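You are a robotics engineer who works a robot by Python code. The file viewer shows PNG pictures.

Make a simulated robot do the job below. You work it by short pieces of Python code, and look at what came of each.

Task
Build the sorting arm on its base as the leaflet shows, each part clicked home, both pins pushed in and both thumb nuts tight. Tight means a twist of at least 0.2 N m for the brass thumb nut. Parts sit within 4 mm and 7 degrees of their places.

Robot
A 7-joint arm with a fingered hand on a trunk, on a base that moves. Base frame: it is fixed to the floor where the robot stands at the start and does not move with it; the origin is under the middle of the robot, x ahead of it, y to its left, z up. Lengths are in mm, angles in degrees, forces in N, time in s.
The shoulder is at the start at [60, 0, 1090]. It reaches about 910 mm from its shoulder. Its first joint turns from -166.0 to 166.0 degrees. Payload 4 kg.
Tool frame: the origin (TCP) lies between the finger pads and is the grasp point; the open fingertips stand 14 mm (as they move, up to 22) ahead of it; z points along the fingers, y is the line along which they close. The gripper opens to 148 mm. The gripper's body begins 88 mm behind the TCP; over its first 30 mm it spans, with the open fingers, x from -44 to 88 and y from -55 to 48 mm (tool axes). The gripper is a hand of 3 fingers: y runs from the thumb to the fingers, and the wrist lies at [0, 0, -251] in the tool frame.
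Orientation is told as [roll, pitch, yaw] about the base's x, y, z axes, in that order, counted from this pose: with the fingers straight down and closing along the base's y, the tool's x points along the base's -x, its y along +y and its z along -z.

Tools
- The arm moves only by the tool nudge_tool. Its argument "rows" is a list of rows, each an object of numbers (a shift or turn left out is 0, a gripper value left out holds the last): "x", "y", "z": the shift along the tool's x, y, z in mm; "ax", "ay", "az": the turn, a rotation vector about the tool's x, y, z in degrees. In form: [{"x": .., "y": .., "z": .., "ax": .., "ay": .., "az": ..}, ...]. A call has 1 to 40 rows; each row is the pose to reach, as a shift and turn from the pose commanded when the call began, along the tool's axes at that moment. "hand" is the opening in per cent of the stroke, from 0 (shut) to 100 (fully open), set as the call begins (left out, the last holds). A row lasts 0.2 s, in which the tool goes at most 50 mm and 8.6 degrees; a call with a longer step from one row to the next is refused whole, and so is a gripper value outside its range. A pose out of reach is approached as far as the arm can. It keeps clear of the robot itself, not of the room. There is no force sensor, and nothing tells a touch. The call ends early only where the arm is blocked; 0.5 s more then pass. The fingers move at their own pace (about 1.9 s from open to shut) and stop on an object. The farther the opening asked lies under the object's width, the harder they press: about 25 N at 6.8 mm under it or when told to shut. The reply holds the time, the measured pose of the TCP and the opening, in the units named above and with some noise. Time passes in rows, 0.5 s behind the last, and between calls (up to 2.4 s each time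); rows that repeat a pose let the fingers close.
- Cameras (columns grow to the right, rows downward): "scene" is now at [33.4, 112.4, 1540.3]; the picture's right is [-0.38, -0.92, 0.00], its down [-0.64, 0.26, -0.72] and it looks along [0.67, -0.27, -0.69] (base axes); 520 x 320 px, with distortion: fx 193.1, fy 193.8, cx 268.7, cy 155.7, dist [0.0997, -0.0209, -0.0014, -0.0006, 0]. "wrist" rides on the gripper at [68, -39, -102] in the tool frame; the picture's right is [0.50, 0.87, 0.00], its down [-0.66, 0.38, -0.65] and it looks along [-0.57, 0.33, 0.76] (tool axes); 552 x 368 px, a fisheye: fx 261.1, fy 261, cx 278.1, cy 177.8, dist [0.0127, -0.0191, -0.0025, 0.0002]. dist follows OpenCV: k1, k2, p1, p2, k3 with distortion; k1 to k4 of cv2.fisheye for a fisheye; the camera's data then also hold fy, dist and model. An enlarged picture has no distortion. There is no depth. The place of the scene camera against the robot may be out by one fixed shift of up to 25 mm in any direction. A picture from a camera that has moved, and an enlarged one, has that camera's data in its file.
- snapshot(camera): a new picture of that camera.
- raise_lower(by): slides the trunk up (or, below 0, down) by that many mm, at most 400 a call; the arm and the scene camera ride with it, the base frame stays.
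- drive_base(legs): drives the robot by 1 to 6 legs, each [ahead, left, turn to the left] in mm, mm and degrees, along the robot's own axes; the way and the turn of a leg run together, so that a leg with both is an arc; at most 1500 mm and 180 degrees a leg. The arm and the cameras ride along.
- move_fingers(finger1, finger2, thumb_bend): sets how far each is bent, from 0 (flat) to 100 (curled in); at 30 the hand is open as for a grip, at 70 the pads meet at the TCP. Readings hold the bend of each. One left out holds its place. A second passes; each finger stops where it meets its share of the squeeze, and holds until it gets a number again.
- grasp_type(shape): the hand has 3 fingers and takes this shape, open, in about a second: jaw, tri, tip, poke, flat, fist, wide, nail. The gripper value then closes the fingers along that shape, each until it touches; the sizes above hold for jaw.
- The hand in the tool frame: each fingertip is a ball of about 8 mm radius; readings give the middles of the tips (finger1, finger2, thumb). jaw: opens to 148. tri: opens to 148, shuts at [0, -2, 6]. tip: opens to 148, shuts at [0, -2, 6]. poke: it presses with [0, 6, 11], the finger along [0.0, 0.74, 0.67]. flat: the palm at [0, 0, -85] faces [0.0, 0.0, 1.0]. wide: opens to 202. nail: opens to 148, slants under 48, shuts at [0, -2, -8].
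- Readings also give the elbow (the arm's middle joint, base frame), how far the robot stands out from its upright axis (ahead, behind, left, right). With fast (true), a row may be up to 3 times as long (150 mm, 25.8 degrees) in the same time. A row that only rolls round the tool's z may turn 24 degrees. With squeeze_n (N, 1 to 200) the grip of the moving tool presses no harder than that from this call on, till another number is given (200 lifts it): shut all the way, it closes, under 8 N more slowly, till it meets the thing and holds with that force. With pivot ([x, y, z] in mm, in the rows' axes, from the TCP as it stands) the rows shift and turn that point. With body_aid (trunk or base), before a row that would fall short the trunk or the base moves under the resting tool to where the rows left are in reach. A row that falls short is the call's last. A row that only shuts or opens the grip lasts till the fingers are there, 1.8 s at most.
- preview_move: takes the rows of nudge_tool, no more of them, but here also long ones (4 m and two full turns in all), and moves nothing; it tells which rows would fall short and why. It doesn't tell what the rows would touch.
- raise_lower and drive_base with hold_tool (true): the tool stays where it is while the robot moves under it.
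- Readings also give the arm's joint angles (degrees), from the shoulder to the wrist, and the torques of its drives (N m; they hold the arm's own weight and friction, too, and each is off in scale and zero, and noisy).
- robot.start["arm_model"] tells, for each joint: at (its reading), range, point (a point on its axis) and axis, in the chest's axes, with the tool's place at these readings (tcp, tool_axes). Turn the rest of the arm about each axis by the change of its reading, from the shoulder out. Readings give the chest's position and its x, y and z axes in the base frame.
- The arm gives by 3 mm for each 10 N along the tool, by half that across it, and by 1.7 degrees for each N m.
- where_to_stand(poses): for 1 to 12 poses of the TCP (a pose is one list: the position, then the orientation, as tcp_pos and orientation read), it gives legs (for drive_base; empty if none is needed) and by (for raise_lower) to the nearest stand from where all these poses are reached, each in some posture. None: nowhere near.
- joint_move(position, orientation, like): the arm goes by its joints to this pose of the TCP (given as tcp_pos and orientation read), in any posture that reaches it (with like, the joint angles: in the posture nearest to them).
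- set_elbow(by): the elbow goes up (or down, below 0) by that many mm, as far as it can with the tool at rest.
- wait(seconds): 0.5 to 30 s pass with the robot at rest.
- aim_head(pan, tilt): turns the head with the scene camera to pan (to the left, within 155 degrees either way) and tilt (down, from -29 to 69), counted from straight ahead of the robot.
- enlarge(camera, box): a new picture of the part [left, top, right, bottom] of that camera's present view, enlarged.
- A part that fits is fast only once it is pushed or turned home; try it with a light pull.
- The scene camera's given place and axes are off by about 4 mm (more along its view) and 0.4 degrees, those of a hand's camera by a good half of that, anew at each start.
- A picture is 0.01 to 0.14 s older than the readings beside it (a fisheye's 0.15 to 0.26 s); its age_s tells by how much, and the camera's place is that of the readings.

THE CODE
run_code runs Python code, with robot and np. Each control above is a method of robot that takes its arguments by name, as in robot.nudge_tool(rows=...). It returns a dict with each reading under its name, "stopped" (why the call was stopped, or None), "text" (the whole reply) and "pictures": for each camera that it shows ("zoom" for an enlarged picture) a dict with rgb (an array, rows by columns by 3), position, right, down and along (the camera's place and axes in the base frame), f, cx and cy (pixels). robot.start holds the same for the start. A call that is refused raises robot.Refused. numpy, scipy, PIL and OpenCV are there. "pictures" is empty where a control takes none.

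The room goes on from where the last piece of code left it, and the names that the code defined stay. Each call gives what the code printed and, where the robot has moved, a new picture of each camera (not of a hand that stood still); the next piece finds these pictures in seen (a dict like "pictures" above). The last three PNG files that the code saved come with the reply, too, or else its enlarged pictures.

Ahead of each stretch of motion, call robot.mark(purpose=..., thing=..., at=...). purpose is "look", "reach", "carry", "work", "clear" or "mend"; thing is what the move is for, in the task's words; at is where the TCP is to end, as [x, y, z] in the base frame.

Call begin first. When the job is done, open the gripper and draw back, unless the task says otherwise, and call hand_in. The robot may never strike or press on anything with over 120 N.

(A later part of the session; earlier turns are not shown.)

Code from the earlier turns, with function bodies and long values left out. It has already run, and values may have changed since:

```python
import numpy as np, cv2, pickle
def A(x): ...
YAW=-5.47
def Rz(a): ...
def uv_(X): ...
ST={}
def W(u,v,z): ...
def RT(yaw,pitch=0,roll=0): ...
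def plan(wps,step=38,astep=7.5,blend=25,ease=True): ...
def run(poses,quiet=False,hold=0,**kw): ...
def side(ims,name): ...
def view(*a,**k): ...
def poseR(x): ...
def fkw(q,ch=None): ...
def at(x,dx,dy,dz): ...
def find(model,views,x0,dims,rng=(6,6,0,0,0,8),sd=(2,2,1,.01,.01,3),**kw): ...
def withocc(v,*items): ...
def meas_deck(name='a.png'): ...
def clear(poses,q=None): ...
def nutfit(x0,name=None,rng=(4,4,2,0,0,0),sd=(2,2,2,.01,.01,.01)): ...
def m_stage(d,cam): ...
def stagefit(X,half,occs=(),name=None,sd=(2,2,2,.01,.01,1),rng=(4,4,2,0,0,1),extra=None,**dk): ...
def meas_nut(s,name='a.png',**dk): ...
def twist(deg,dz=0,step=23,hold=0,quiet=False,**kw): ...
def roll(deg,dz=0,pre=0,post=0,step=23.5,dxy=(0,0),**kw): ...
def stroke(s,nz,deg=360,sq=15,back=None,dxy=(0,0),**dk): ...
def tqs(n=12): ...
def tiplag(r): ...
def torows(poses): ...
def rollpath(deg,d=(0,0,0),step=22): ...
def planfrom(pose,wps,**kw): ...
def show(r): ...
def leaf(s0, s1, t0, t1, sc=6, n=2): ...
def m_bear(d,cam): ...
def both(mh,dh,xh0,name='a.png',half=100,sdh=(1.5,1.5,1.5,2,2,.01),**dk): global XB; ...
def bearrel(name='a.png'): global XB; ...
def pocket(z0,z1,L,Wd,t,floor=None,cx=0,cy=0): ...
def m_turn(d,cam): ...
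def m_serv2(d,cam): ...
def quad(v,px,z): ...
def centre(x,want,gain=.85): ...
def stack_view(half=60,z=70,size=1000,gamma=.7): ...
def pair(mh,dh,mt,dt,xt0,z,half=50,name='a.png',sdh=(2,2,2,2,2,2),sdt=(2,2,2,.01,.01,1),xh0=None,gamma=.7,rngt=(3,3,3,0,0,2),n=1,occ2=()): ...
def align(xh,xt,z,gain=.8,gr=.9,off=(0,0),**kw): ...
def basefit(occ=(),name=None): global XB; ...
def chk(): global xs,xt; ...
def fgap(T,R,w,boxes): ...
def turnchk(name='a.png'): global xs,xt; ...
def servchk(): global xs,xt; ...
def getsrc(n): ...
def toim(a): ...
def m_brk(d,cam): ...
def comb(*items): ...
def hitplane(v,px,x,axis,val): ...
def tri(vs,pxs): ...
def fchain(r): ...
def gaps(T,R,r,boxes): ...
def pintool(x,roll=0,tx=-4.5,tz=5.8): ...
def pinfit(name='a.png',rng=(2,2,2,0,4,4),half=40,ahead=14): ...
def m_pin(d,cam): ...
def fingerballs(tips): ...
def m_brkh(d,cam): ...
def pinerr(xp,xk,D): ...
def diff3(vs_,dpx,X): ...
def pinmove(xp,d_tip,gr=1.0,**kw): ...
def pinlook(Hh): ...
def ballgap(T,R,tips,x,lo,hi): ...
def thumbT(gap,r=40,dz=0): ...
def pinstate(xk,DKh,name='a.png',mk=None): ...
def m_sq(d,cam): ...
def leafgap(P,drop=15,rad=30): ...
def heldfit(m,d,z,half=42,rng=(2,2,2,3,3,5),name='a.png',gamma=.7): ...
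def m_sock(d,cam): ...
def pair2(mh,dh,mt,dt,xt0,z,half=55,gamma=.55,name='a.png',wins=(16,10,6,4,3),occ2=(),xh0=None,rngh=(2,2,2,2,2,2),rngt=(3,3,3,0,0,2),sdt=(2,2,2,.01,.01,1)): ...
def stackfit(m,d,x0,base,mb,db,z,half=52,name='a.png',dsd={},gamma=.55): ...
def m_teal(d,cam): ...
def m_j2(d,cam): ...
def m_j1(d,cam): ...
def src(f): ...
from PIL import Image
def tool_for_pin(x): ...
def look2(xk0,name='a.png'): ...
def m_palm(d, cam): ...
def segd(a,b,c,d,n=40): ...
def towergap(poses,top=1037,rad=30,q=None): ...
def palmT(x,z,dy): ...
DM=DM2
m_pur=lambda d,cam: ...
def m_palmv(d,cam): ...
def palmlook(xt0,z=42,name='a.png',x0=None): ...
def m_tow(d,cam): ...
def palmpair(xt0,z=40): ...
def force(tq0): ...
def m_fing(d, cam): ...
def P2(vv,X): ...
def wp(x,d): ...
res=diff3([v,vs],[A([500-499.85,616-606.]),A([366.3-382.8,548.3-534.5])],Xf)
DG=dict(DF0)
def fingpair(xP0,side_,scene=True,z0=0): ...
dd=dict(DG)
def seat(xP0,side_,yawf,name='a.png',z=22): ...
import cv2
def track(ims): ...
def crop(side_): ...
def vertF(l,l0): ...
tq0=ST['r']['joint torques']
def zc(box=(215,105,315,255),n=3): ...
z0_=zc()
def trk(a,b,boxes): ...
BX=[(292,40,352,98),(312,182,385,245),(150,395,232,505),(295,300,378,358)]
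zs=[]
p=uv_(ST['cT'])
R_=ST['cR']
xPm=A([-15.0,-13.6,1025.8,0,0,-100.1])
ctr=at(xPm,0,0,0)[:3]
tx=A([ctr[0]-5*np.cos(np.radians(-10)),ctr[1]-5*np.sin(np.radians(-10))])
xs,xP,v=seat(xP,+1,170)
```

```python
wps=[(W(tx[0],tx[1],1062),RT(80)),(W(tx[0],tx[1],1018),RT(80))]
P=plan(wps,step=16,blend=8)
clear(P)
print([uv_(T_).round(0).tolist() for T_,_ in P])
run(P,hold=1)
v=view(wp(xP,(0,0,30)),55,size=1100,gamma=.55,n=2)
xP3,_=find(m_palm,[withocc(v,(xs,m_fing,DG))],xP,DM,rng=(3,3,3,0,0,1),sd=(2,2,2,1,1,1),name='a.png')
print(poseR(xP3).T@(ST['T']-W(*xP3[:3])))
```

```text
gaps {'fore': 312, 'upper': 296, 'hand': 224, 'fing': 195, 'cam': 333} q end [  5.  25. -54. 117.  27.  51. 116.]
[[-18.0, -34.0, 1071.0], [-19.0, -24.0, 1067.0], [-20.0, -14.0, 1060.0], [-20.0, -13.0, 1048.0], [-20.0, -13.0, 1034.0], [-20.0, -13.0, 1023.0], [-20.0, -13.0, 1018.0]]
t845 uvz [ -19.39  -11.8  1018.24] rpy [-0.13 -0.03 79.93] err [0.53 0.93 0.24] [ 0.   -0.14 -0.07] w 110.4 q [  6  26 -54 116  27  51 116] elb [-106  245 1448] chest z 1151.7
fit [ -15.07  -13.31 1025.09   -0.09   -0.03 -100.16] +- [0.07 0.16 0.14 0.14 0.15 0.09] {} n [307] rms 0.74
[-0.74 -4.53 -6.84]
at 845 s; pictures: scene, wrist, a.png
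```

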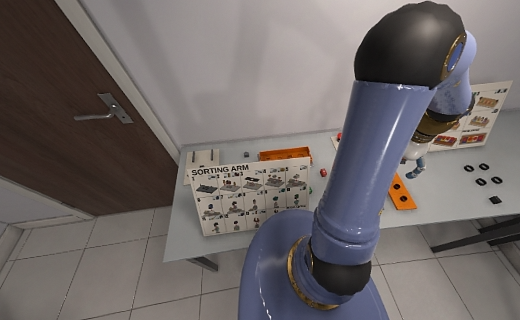

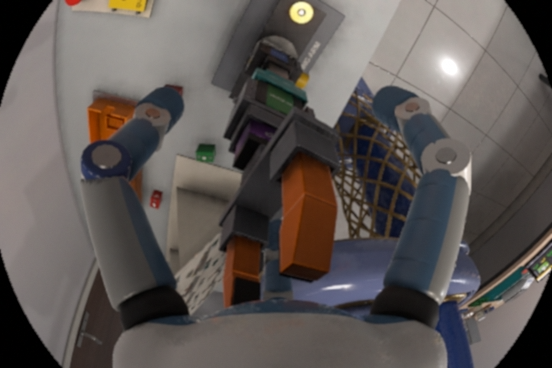

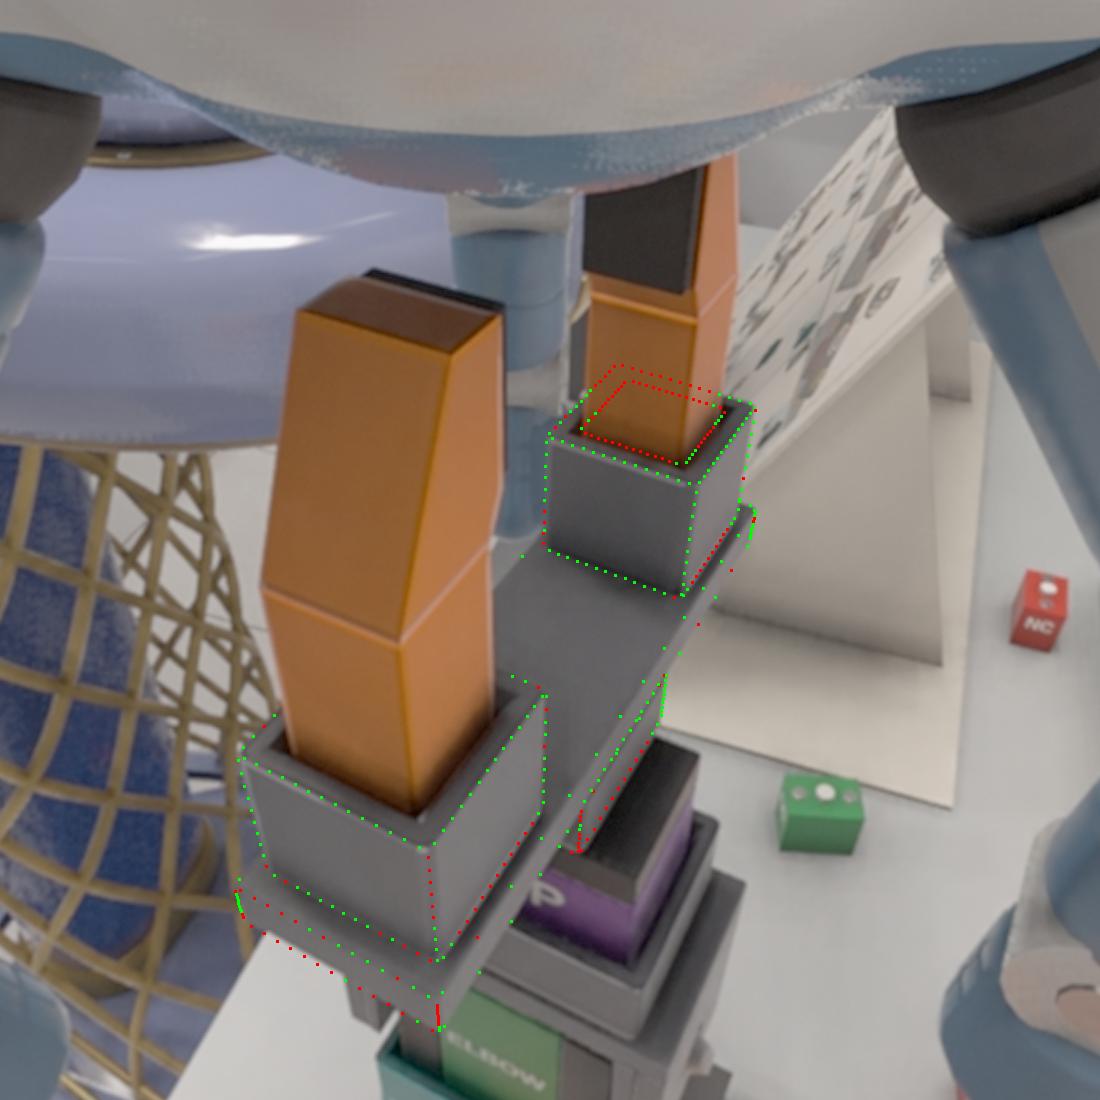

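```python
def wrench(tq0,off=(0,0,-85)):
    q=A(ST['r']['joint angles']); J=[]
    for i in range(7):
        d=np.zeros(7); d[i]=0.05
        a=fkw(q+d); b=fkw(q-d)
        pa=a[0]+a[1]@A(off); pb=b[0]+b[1]@A(off)
        dR=a[1]@b[1].T; w=A([dR[2,1]-dR[1,2],dR[0,2]-dR[2,0],dR[1,0]-dR[0,1]])/2
        J.append(np.r_[(pa-pb)/1000,w]/np.radians(0.1))
    J=A(J); dt=A(ST['r']['joint torques'])-A(tq0); w=A([1,1,1,1,3,3,3.])
    F=np.linalg.lstsq(J*w[:,None],dt*w,rcond=None)[0]
    f=Rz(-YAW)@F[:3]; m=Rz(-YAW)@F[3:]
    print('F(u,v,z)',f.round(1),'M',m.round(2)); return f,m
print(len(fkw(A(ST['r']['joint angles']))),np.shape(fkw(A(ST['r']['joint angles']))[1]))
tq0=ST['r']['joint torques']
p=uv_(ST['cT'])+A([-0.1,-0.6,0]); R_=ST['cR']
robot.mark(purpose="work",thing="both orange fingers, press home",at=[float(a) for a in W(p[0],p[1],1008)])
run([(W(p[0],p[1],z),R_) for z in (1014,1010,1007,1004.5,1002)])
force(tq0); wrench(tq0)
BOX2=(200,100,370,320)
zA=zc(BOX2)
v=view(wp(xP3,(0,0,30)),55,size=1100,gamma=.55,n=2)
xP4,_=find(m_palm,[withocc(v,(xs,m_fing,DG))],xP3,DM,rng=(3,3,3,0,0,1),sd=(2,2,2,1,1,1),name='a.png')
print(poseR(xP4).T@(ST['T']-W(*xP4[:3])))
```

```text
3 (3, 3)
t846 uvz [ -17.96  -12.24 1004.66] rpy [-0.26  0.06 79.84] err [2.06 1.09 2.66] [-0.1  -0.24 -0.16] w 110.4 q [  7  27 -53 117  29  49 114] elb [-101  240 1441] chest z 1151.8
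force by hand (u,v,z) [-0.5  0.  -8.4]
F(u,v,z) [ 0.  -0.6 -8.5] M [ 0.12  0.15 -0.01]
fit [ -14.1   -14.09 1026.38   -0.05   -0.16 -100.29] +- [0.07 0.16 0.12 0.12 0.16 0.09] {} n [332] rms 0.79
[ -1.14  -4.19 -21.71]
at 847 s; pictures: scene, wrist, a.png
```

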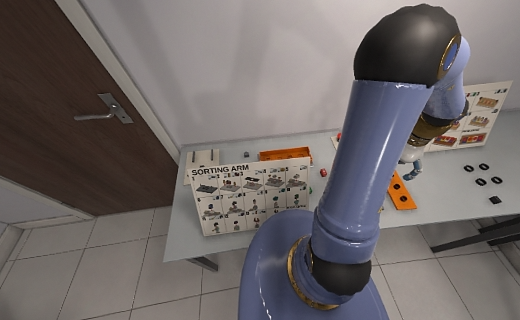

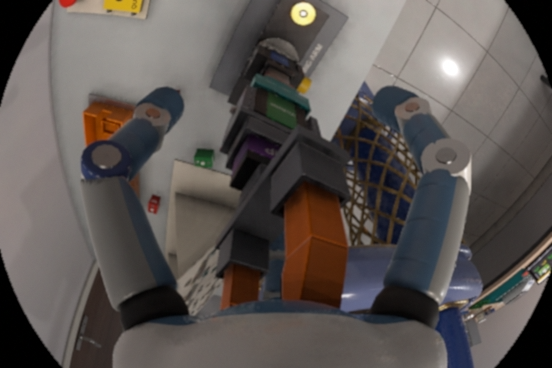

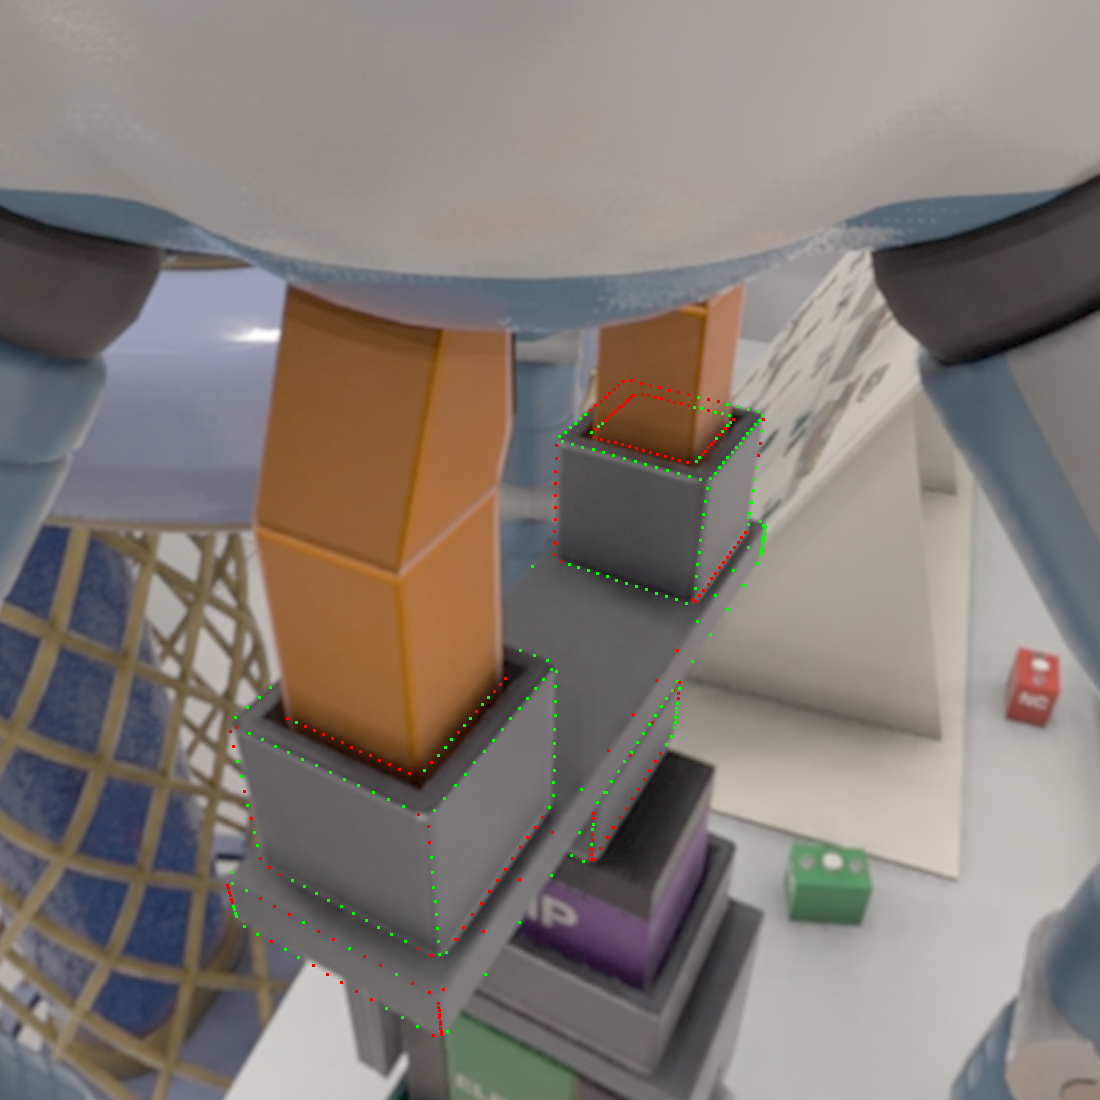

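```python
BX2=None
def chk(name='a.png'):
    force(tq0); wrench(tq0)
    v=view(wp(xP4,(0,0,30)),55,size=1100,gamma=.55,n=2)
    xq,_=find(m_palm,[withocc(v,(xs,m_fing,DG))],xP4,DM,rng=(3,3,3,0,0,1),sd=(2,2,2,1,1,1),name=name)
    print('tcp in palm',(poseR(xq).T@(ST['T']-W(*xq[:3]))).round(2))
    return zc(BOX2)
run([(W(p[0],p[1],z),R_) for z in (999.5,997,994.5,992)])
zB=chk()
side([Image.fromarray((255*(a/255)**.55).astype(np.uint8)) for a in (zA,zB)],'b.png')
```

```text
t848 uvz [ -18.29  -13.26 1001.42] rpy [-0.86  0.26 79.97] err [1.73 0.08 9.42] [-0.4  -0.81 -0.02] w 110.4 q [  7  27 -52 117  29  49 113] elb [ -99  242 1441] chest z 1150.7
force by hand (u,v,z) [ -1.3   0.1 -31.5]
F(u,v,z) [ -1.3   2.  -30.7] M [-0.37  0.29 -0.01]
fit [ -15.29  -14.75 1025.36   -0.31   -0.35 -100.06] +- [0.08 0.15 0.12 0.12 0.17 0.09] {} n [341] rms 0.87
tcp in palm [ -1.05  -3.38 -23.92]
at 848 s; pictures: scene, wrist, a.png, b.png
```

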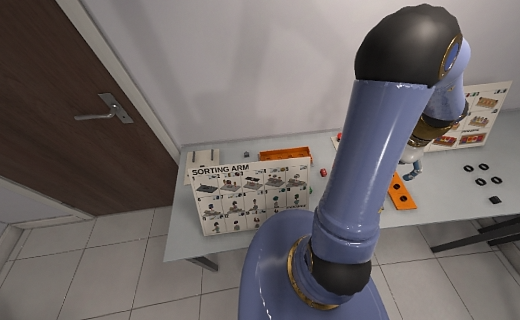

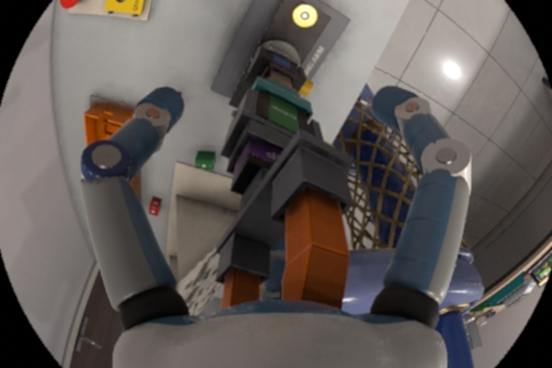

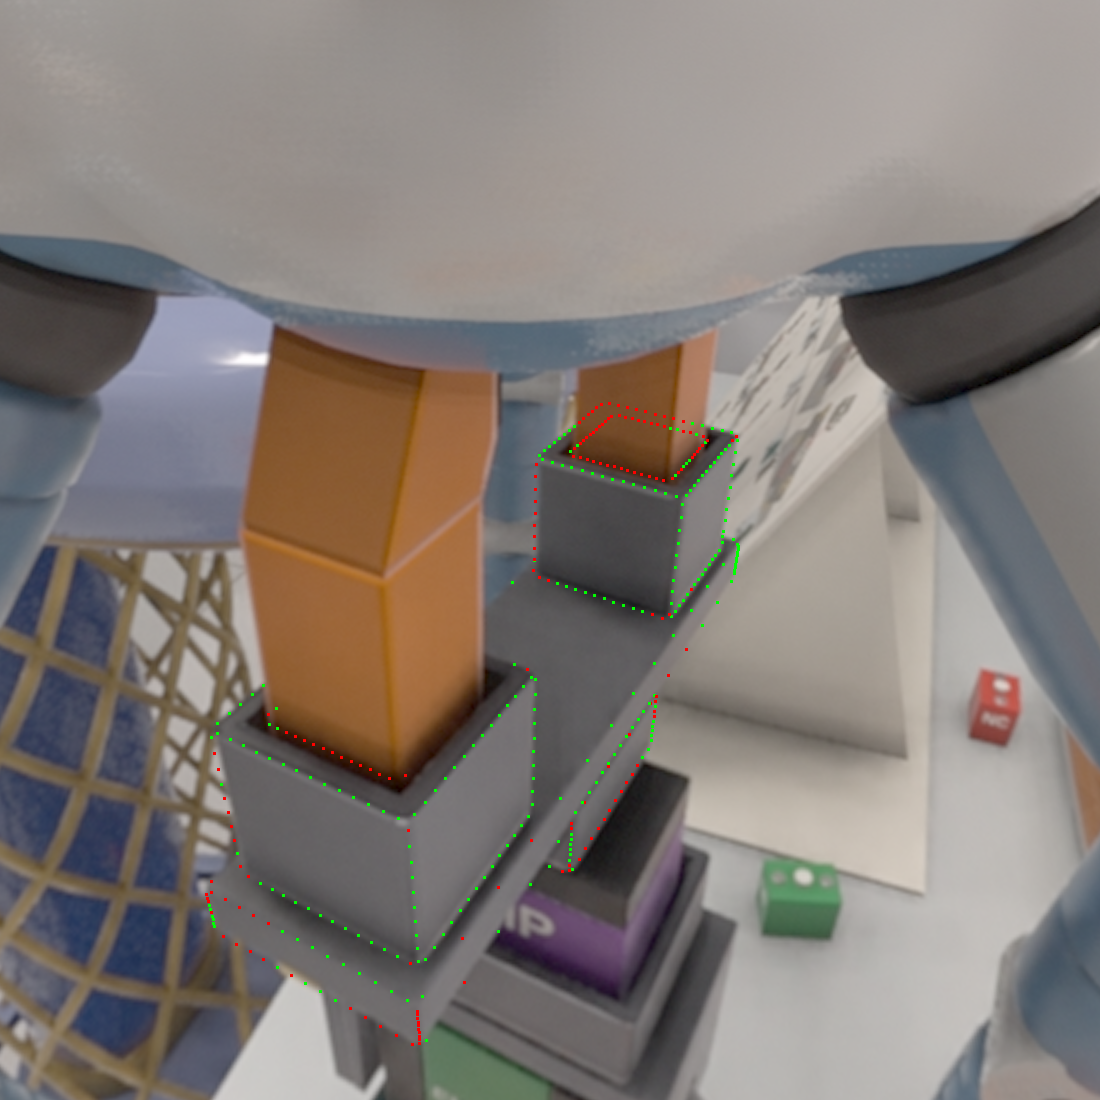

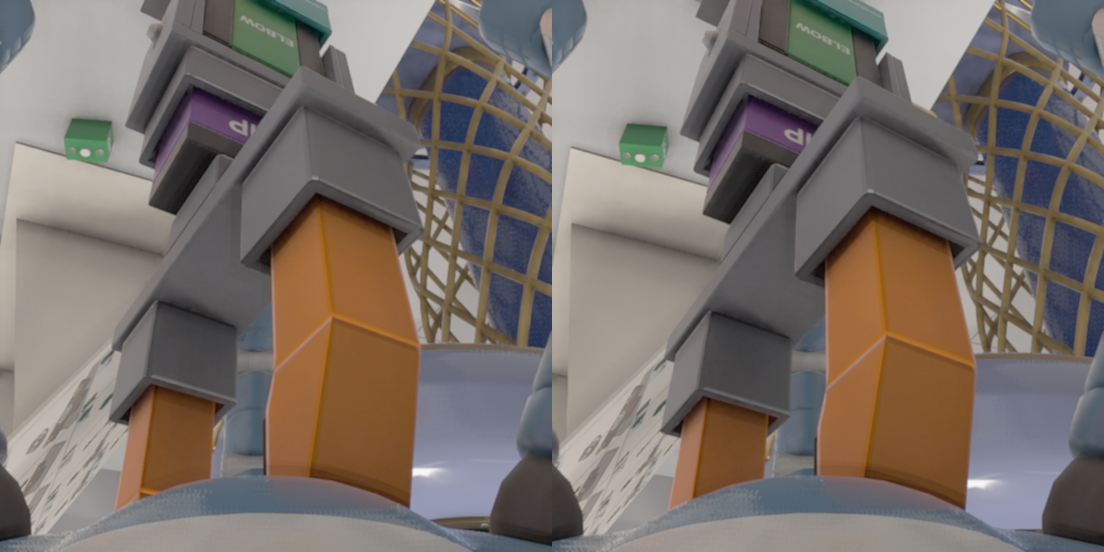

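```python
run([(W(p[0],p[1],z),R_) for z in (989.5,987,984.5)])
zC=chk()
side([Image.fromarray((255*(a/255)**.55).astype(np.uint8)) for a in (zB,zC)],'b.png')
```

```text
t849 uvz [ -18.05  -13.   1001.84] rpy [-1.14  0.34 79.96] err [ 1.98  0.33 17.34] [-0.53 -1.07 -0.04] w 110.4 q [  8  27 -52 117  30  48 113] elb [-102  239 1443] chest z 1152.0
force by hand (u,v,z) [ -2.6  -0.5 -52.7]
F(u,v,z) [ -0.3  -2.1 -52.2] M [ 0.27  0.94 -0.1 ]
fit [ -15.47  -13.76 1026.38   -0.2    -0.18 -100.08] +- [0.08 0.17 0.13 0.13 0.17 0.09] {} n [336] rms 0.89
tcp in palm [ -0.36  -2.76 -24.53]
at 849 s; pictures: scene, wrist, a.png, b.png
```

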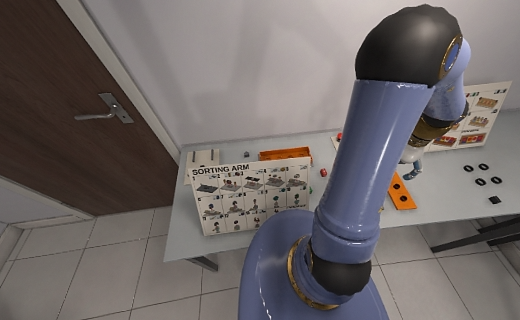

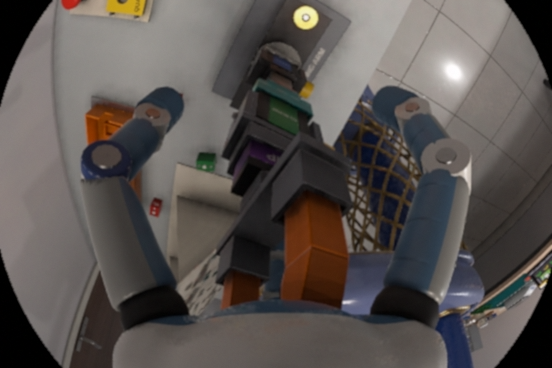

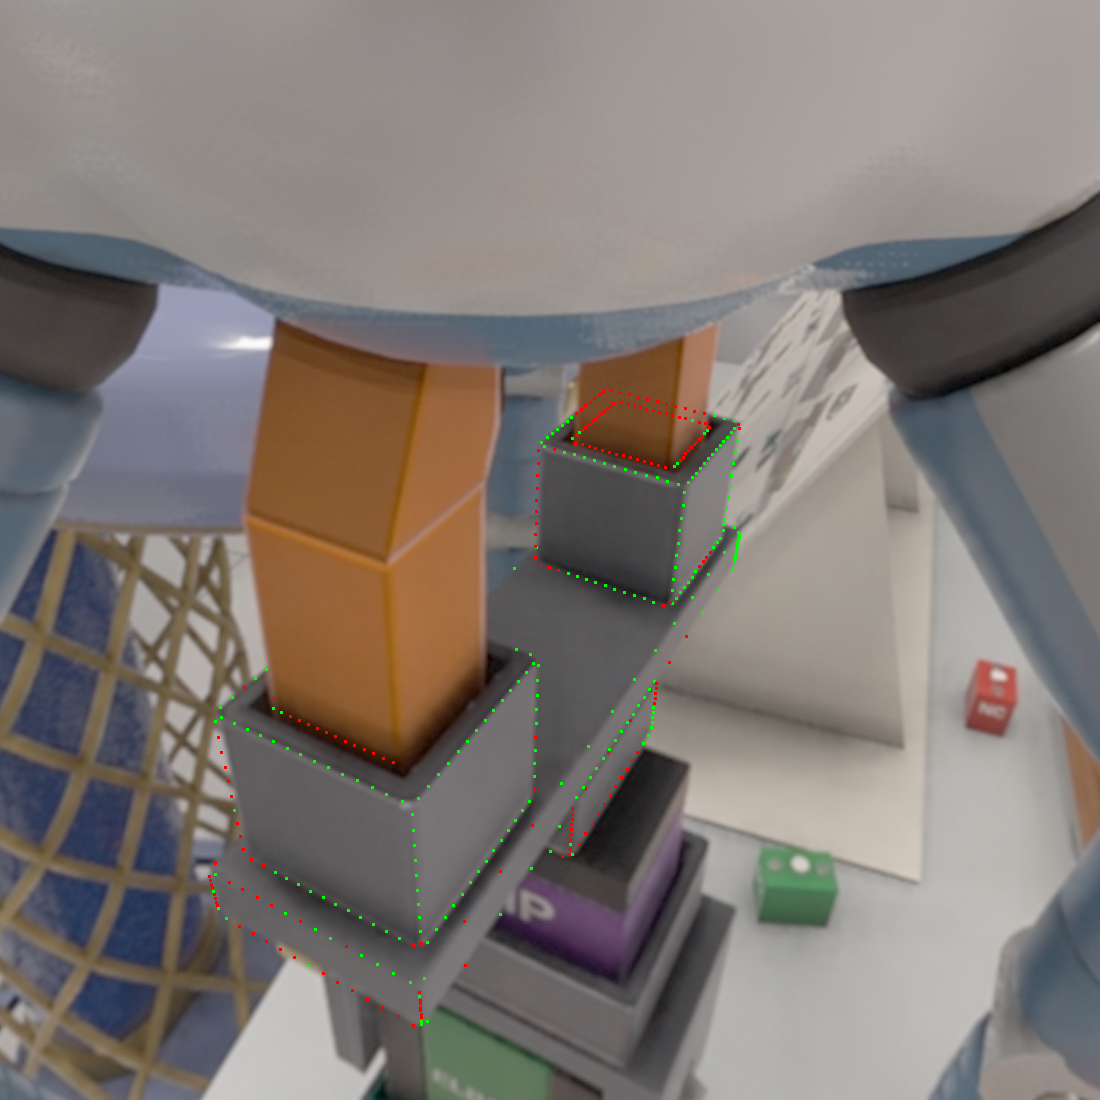

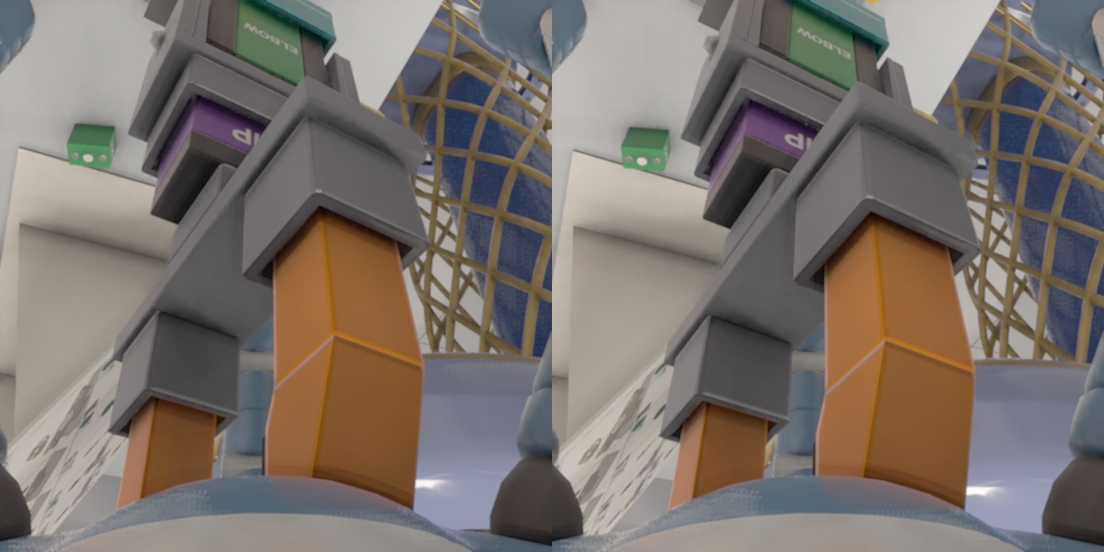

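```python
run([(W(p[0],p[1],z),R_) for z in (982,980,978.5)],hold=1)
zD=chk()
side([Image.fromarray((255*(a/255)**.55).astype(np.uint8)) for a in (zC,zD)],'b.png')
print(ST['r']['stopped'])
```

```text
STOPPED stopped in row 3: the arm was blocked; the commanded pose is now the measured one
t850 uvz [ -15.85  -17.8  1004.52] rpy [-1.61  0.27 79.89] err [ 4.18 -4.46 26.02] [-0.54 -1.54 -0.11] w 110.4 q [  8  27 -52 117  30  48 113] elb [-104  239 1442] chest z 1149.8
clock: 849.6
tcp_pos: [395.7, -626.1, 1004.5]
orientation: [-1.7, 0.3, 74.4]
grip_width: 110.4
shape: jaw
bend: [40.0, 40.0, 41.0]
fingertips: [[55.4, 32.4, 6.7], [-54.7, 31.0, 5.9], [-0.4, -62.6, 5.6]]
joint angles: [7.8, 26.7, -52.2, 117.0, 29.8, 48.5, 112.9]
joint torques: [0.54, -8.01, -1.14, -2.19, 0.0, -0.14, -0.01]
elbow: [333.7, -361.6, 1441.8]
joints allow a turn about the tool's z of: [90.0, -360.0]
trunk travel left (down, up): [-587.0, 3.0]
robot x, y, heading: [115.8, -289.3, -5.5]
stands out: [396.0, 331.0, 327.0, 408.0]
chest position: [112.9, -288.6, 1149.8]
chest axes: [[0.9952, -0.0976, 0.0005], [0.0976, 0.9952, -0.0006], [-0.0004, 0.0007, 1.0]]
head pan, tilt: [-8.1, 55.0]
stopped in row 3: the arm was blocked; the commanded pose is now the measured one
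force by hand (u,v,z) [-0.5 -0.3 -8.6]
F(u,v,z) [-0.9 -0.6 -8.9] M [ 0.05 -0.1   0.  ]
fit [ -14.38  -15.88 1027.64    0.3    -0.09 -100.11] +- [0.07 0.15 0.12 0.12 0.16 0.09] {} n [345] rms 0.87
tcp in palm [  2.27  -1.13 -23.1 ]
stopped in row 3: the arm was blocked; the commanded pose is now the measured one
at 850 s; pictures: scene, wrist, a.png, b.png
```

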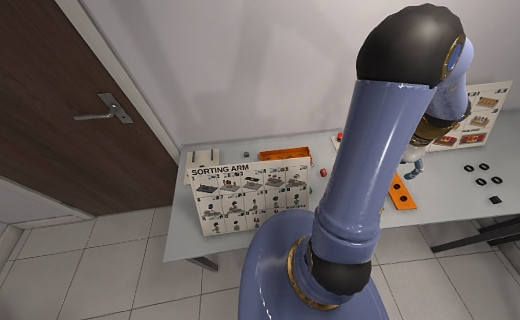

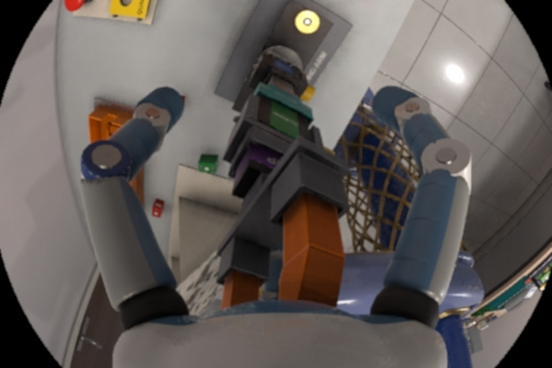

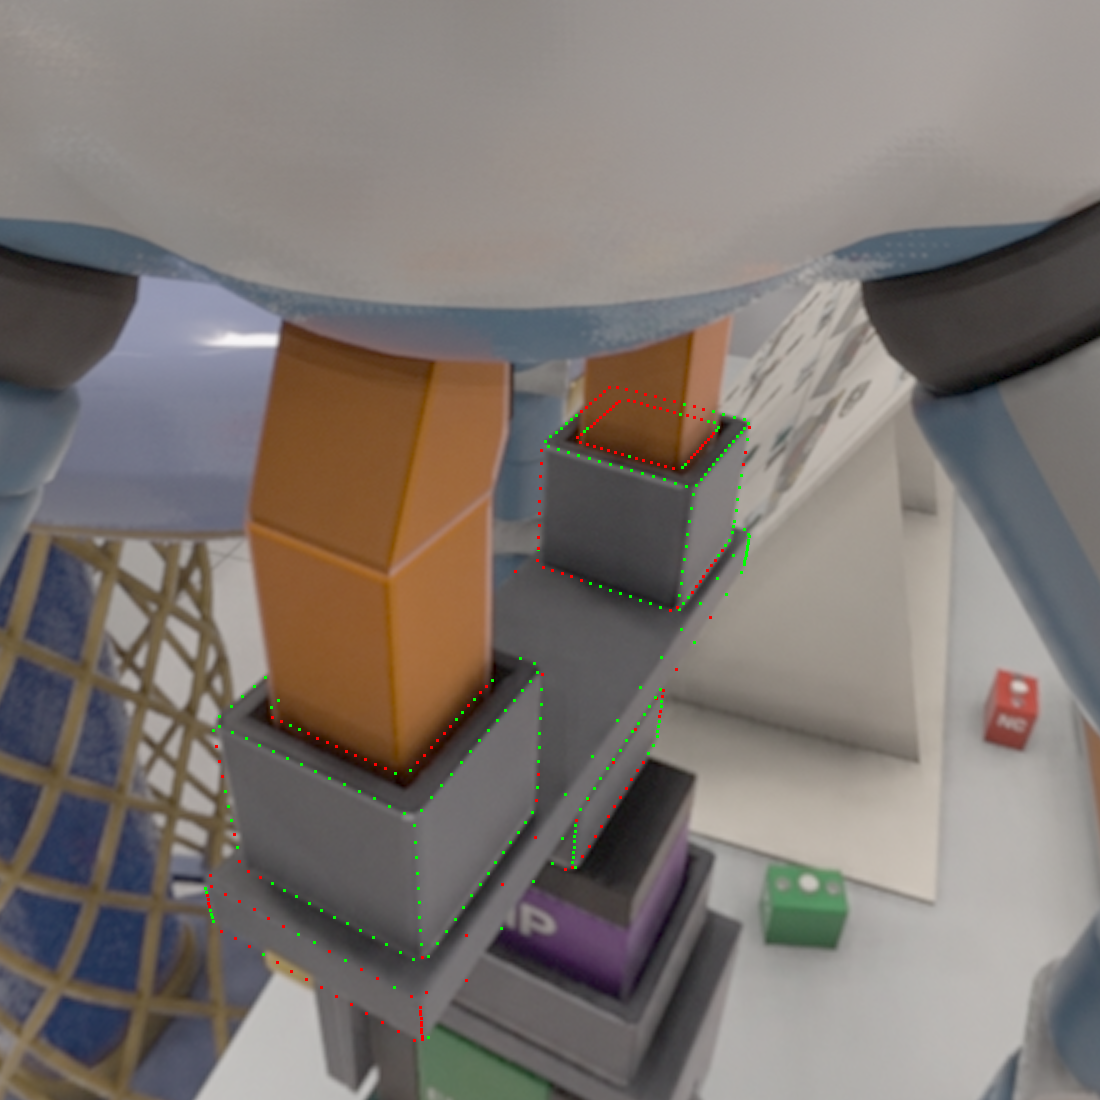

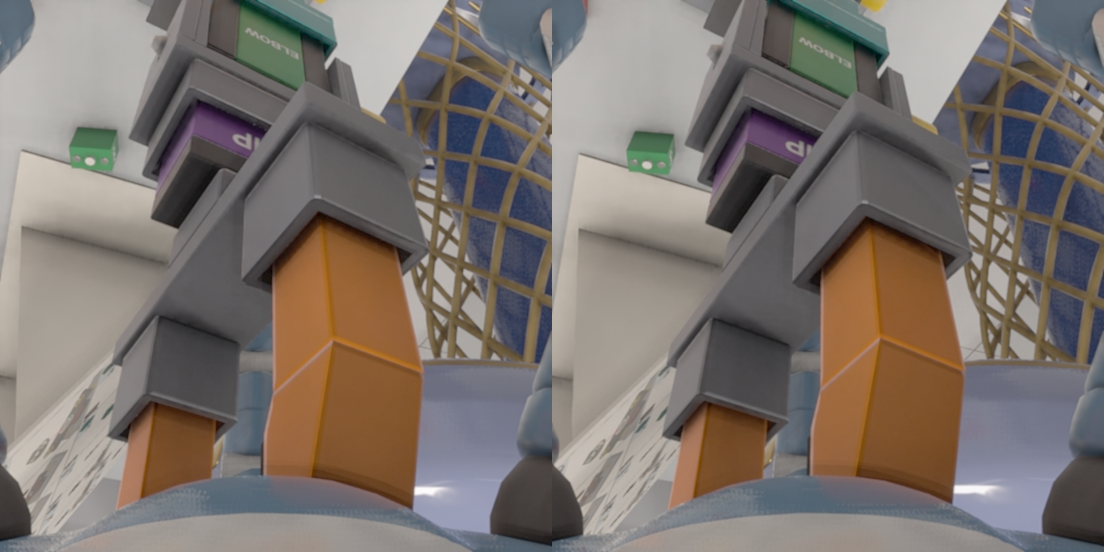

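```python
print(uv_(ST['cT']),uv_(ST['T']))
p=uv_(ST['cT']); R_=ST['cR']
assert abs(p[2]-1004)<4
robot.mark(purpose="clear",thing="both orange fingers",at=[float(a) for a in W(p[0],p[1],1045)])
run([(W(p[0],p[1],p[2]+6),R_),(W(p[0],p[1],p[2]+18),RT(80)),(W(p[0]-1,p[1],p[2]+32),RT(80)),(W(p[0]-1,p[1],1045),RT(80))],hold=1)
v=view(wp(xP3,(0,0,36)),55,size=1200,gamma=.55,n=3)
xl0=np.r_[at(xP3,-25.9,0,15.2)[:3],0,0,-10.1]
xP5,_=find(m_palm,[withocc(withocc(v,(xs,m_fing,DG)),(xl0,m_fing,DG))],xP3,DM,rng=(3,3,3,0,0,1),sd=(2,2,2,1,1,1),name='a.png')
dd=dict(DG); dd['z0']=18
res={}
for s_,yf,nm in ((1,169.9,'b.png'),(-1,-10.1,'c.png')):
    x0=np.r_[at(xP5,25.9*s_,0,15.2)[:3],0,0,yf]
    xf,_=find(m_fing,[v],x0,dd,rng=(.5,.5,1,3,3,1),sd=(.3,.3,2,3,3,2),name=nm); res[s_]=xf
    print(s_,'foot-rim',(poseR(xP5).T@(W(*xf[:3])-wp(xP5,(25.9*s_,0,31.37)))).round(2),'axis in palm',(np.degrees(poseR(xP5).T@poseR(xf)[:,2])).round(1)[:2])
```

```text
[-20.02 -13.33 978.5 ] [ -15.85  -17.8  1004.52]
Traceback (most recent call last):
  File "code460", line 3, in <module>
    assert abs(p[2]-1004)<4
           ^^^^^^^^^^^^^^^^
AssertionError
at 850 s; pictures: none, as the robot has not moved
```

```python
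import dis,types
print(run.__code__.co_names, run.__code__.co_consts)
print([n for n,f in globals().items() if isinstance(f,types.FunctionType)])
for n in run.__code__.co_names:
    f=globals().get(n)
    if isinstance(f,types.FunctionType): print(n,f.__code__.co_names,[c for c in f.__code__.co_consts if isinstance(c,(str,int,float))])
print(ST['b'],ST['e'],ST['er'])
```

```text
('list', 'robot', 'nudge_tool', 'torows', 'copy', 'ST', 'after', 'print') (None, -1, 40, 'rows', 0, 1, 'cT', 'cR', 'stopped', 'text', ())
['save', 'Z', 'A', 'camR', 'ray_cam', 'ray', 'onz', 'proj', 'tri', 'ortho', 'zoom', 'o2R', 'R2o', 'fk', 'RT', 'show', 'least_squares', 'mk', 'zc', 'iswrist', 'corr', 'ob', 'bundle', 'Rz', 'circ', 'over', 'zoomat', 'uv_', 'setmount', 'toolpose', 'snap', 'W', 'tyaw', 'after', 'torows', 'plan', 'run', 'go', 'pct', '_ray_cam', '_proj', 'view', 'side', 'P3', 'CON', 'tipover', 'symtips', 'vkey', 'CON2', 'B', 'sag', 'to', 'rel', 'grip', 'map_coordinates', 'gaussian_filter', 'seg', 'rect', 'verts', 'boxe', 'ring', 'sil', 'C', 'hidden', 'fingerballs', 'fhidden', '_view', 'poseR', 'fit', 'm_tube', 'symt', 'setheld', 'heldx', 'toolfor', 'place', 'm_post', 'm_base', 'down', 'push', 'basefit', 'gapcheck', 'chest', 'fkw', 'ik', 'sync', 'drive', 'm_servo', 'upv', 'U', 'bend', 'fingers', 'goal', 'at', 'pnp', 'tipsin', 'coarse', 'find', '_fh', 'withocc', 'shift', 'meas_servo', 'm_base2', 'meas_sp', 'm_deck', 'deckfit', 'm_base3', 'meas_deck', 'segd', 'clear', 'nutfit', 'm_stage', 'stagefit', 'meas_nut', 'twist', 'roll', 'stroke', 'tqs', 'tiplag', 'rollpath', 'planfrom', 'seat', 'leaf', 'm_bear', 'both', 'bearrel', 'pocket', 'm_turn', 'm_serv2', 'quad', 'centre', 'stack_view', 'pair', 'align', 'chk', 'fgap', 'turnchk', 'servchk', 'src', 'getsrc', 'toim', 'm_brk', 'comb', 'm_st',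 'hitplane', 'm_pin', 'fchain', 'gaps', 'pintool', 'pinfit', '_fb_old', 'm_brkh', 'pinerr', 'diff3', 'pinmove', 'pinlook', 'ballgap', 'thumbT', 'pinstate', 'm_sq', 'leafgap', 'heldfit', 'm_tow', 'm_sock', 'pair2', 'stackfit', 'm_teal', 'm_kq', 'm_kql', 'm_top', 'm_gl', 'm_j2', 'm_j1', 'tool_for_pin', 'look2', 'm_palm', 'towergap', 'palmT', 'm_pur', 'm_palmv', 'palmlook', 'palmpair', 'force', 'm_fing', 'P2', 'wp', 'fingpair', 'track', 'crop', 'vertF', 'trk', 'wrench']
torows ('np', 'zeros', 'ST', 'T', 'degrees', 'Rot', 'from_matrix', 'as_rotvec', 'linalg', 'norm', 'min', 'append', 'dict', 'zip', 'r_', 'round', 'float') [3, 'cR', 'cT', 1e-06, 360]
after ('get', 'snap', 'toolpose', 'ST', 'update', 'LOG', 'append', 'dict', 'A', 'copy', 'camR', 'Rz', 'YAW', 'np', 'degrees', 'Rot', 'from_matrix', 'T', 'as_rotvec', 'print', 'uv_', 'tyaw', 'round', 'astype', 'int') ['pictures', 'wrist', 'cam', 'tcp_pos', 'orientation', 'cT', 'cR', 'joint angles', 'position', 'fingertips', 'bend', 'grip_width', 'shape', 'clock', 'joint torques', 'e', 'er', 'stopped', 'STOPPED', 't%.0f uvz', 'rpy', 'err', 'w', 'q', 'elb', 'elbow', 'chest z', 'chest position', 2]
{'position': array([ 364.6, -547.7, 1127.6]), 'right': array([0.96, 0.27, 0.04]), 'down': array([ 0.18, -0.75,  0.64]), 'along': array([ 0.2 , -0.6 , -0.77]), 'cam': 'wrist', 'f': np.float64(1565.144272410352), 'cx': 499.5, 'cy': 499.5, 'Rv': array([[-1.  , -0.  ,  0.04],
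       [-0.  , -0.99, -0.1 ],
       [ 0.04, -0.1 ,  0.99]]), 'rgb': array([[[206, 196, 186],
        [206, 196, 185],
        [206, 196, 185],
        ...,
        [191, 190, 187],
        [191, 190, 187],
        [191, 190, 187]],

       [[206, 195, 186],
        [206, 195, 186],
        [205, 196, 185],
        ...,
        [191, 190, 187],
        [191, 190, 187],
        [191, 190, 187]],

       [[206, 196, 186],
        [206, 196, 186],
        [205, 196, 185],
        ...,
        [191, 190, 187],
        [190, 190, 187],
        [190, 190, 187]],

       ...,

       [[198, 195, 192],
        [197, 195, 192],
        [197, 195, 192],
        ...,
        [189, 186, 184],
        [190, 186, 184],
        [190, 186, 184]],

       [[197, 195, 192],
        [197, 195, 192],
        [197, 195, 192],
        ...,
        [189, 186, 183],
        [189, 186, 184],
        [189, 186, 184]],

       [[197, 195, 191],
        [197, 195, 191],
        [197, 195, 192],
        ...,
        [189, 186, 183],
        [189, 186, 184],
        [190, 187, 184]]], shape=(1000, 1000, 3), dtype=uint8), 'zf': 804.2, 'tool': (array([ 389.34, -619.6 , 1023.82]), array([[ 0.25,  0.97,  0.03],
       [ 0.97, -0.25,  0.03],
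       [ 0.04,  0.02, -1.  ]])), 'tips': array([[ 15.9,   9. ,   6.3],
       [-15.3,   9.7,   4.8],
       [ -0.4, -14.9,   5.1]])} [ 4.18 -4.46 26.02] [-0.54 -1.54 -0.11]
at 850 s; pictures: none, as the robot has not moved
```

```python
ST['cT']=ST['T']+A([0,0,-2.7]); ST['cR']=ST['R'].copy()
p=uv_(ST['cT']); R_=ST['cR']; print(p)
robot.mark(purpose="clear",thing="both orange fingers",at=[float(a) for a in W(p[0],p[1],1045)])
run([(W(p[0],p[1],p[2]+7),R_),(W(p[0],p[1],p[2]+19),RT(80)),(W(p[0]-1,p[1],p[2]+33),RT(80)),(W(p[0]-1,p[1],1045),RT(80))],hold=1)
v=view(wp(xP3,(0,0,36)),55,size=1200,gamma=.55,n=3)
xl0=np.r_[at(xP3,-25.9,0,15.2)[:3],0,0,-10.1]
xP5,_=find(m_palm,[withocc(v,(xs,m_fing,DG),(xl0,m_fing,DG))],xP3,DM,rng=(3,3,3,0,0,1),sd=(2,2,2,1,1,1),name='a.png')
dd=dict(DG); dd['z0']=18
res={}
for s_,yf,nm in ((1,169.9,'b.png'),(-1,-10.1,'c.png')):
    x0=np.r_[at(xP5,25.9*s_,0,15.2)[:3],0,0,yf]
    xf,_=find(m_fing,[v],x0,dd,rng=(.5,.5,1,3,3,1),sd=(.3,.3,2,3,3,2),name=nm); res[s_]=xf
    print(s_,'foot-rim',(poseR(xP5).T@(W(*xf[:3])-wp(xP5,(25.9*s_,0,31.37)))).round(2),'axis in palm',(np.degrees(poseR(xP5).T@poseR(xf)[:,2])).round(1)[:2])
```

```text
[ -15.85  -17.8  1001.82]
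t851 uvz [ -16.86  -17.07 1044.53] rpy [ 0.31 -0.01 79.86] err [-0.01  0.73 -0.47] [ 0.07  0.3  -0.14] w 110.4 q [  4  24 -56 113  24  56 118] elb [-116  246 1450] chest z 1151.8
fit [ -14.89  -13.58 1027.05    0.15   -0.08 -100.26] +- [0.07 0.13 0.14 0.14 0.14 0.08] {} n [318] rms 0.81
fit [ -19.29  -39.46 1040.89   -0.38   -0.36  167.75] +- [0.12 0.2  0.15 0.32 0.16 0.28] {} n [179] rms 0.76
1 foot-rim [  0.31   0.3  -17.46] axis in palm [-0.5 -0.4]
fit [ -10.34   12.11 1039.94   -1.01   -0.65   -9.45] +- [0.12 0.25 0.24 0.43 0.18 0.41] {} n [185] rms 0.88
-1 foot-rim [ -0.23  -0.08 -18.55] axis in palm [-1.  -0.8]
at 851 s; pictures: scene, wrist, a.png, b.png, c.png
```

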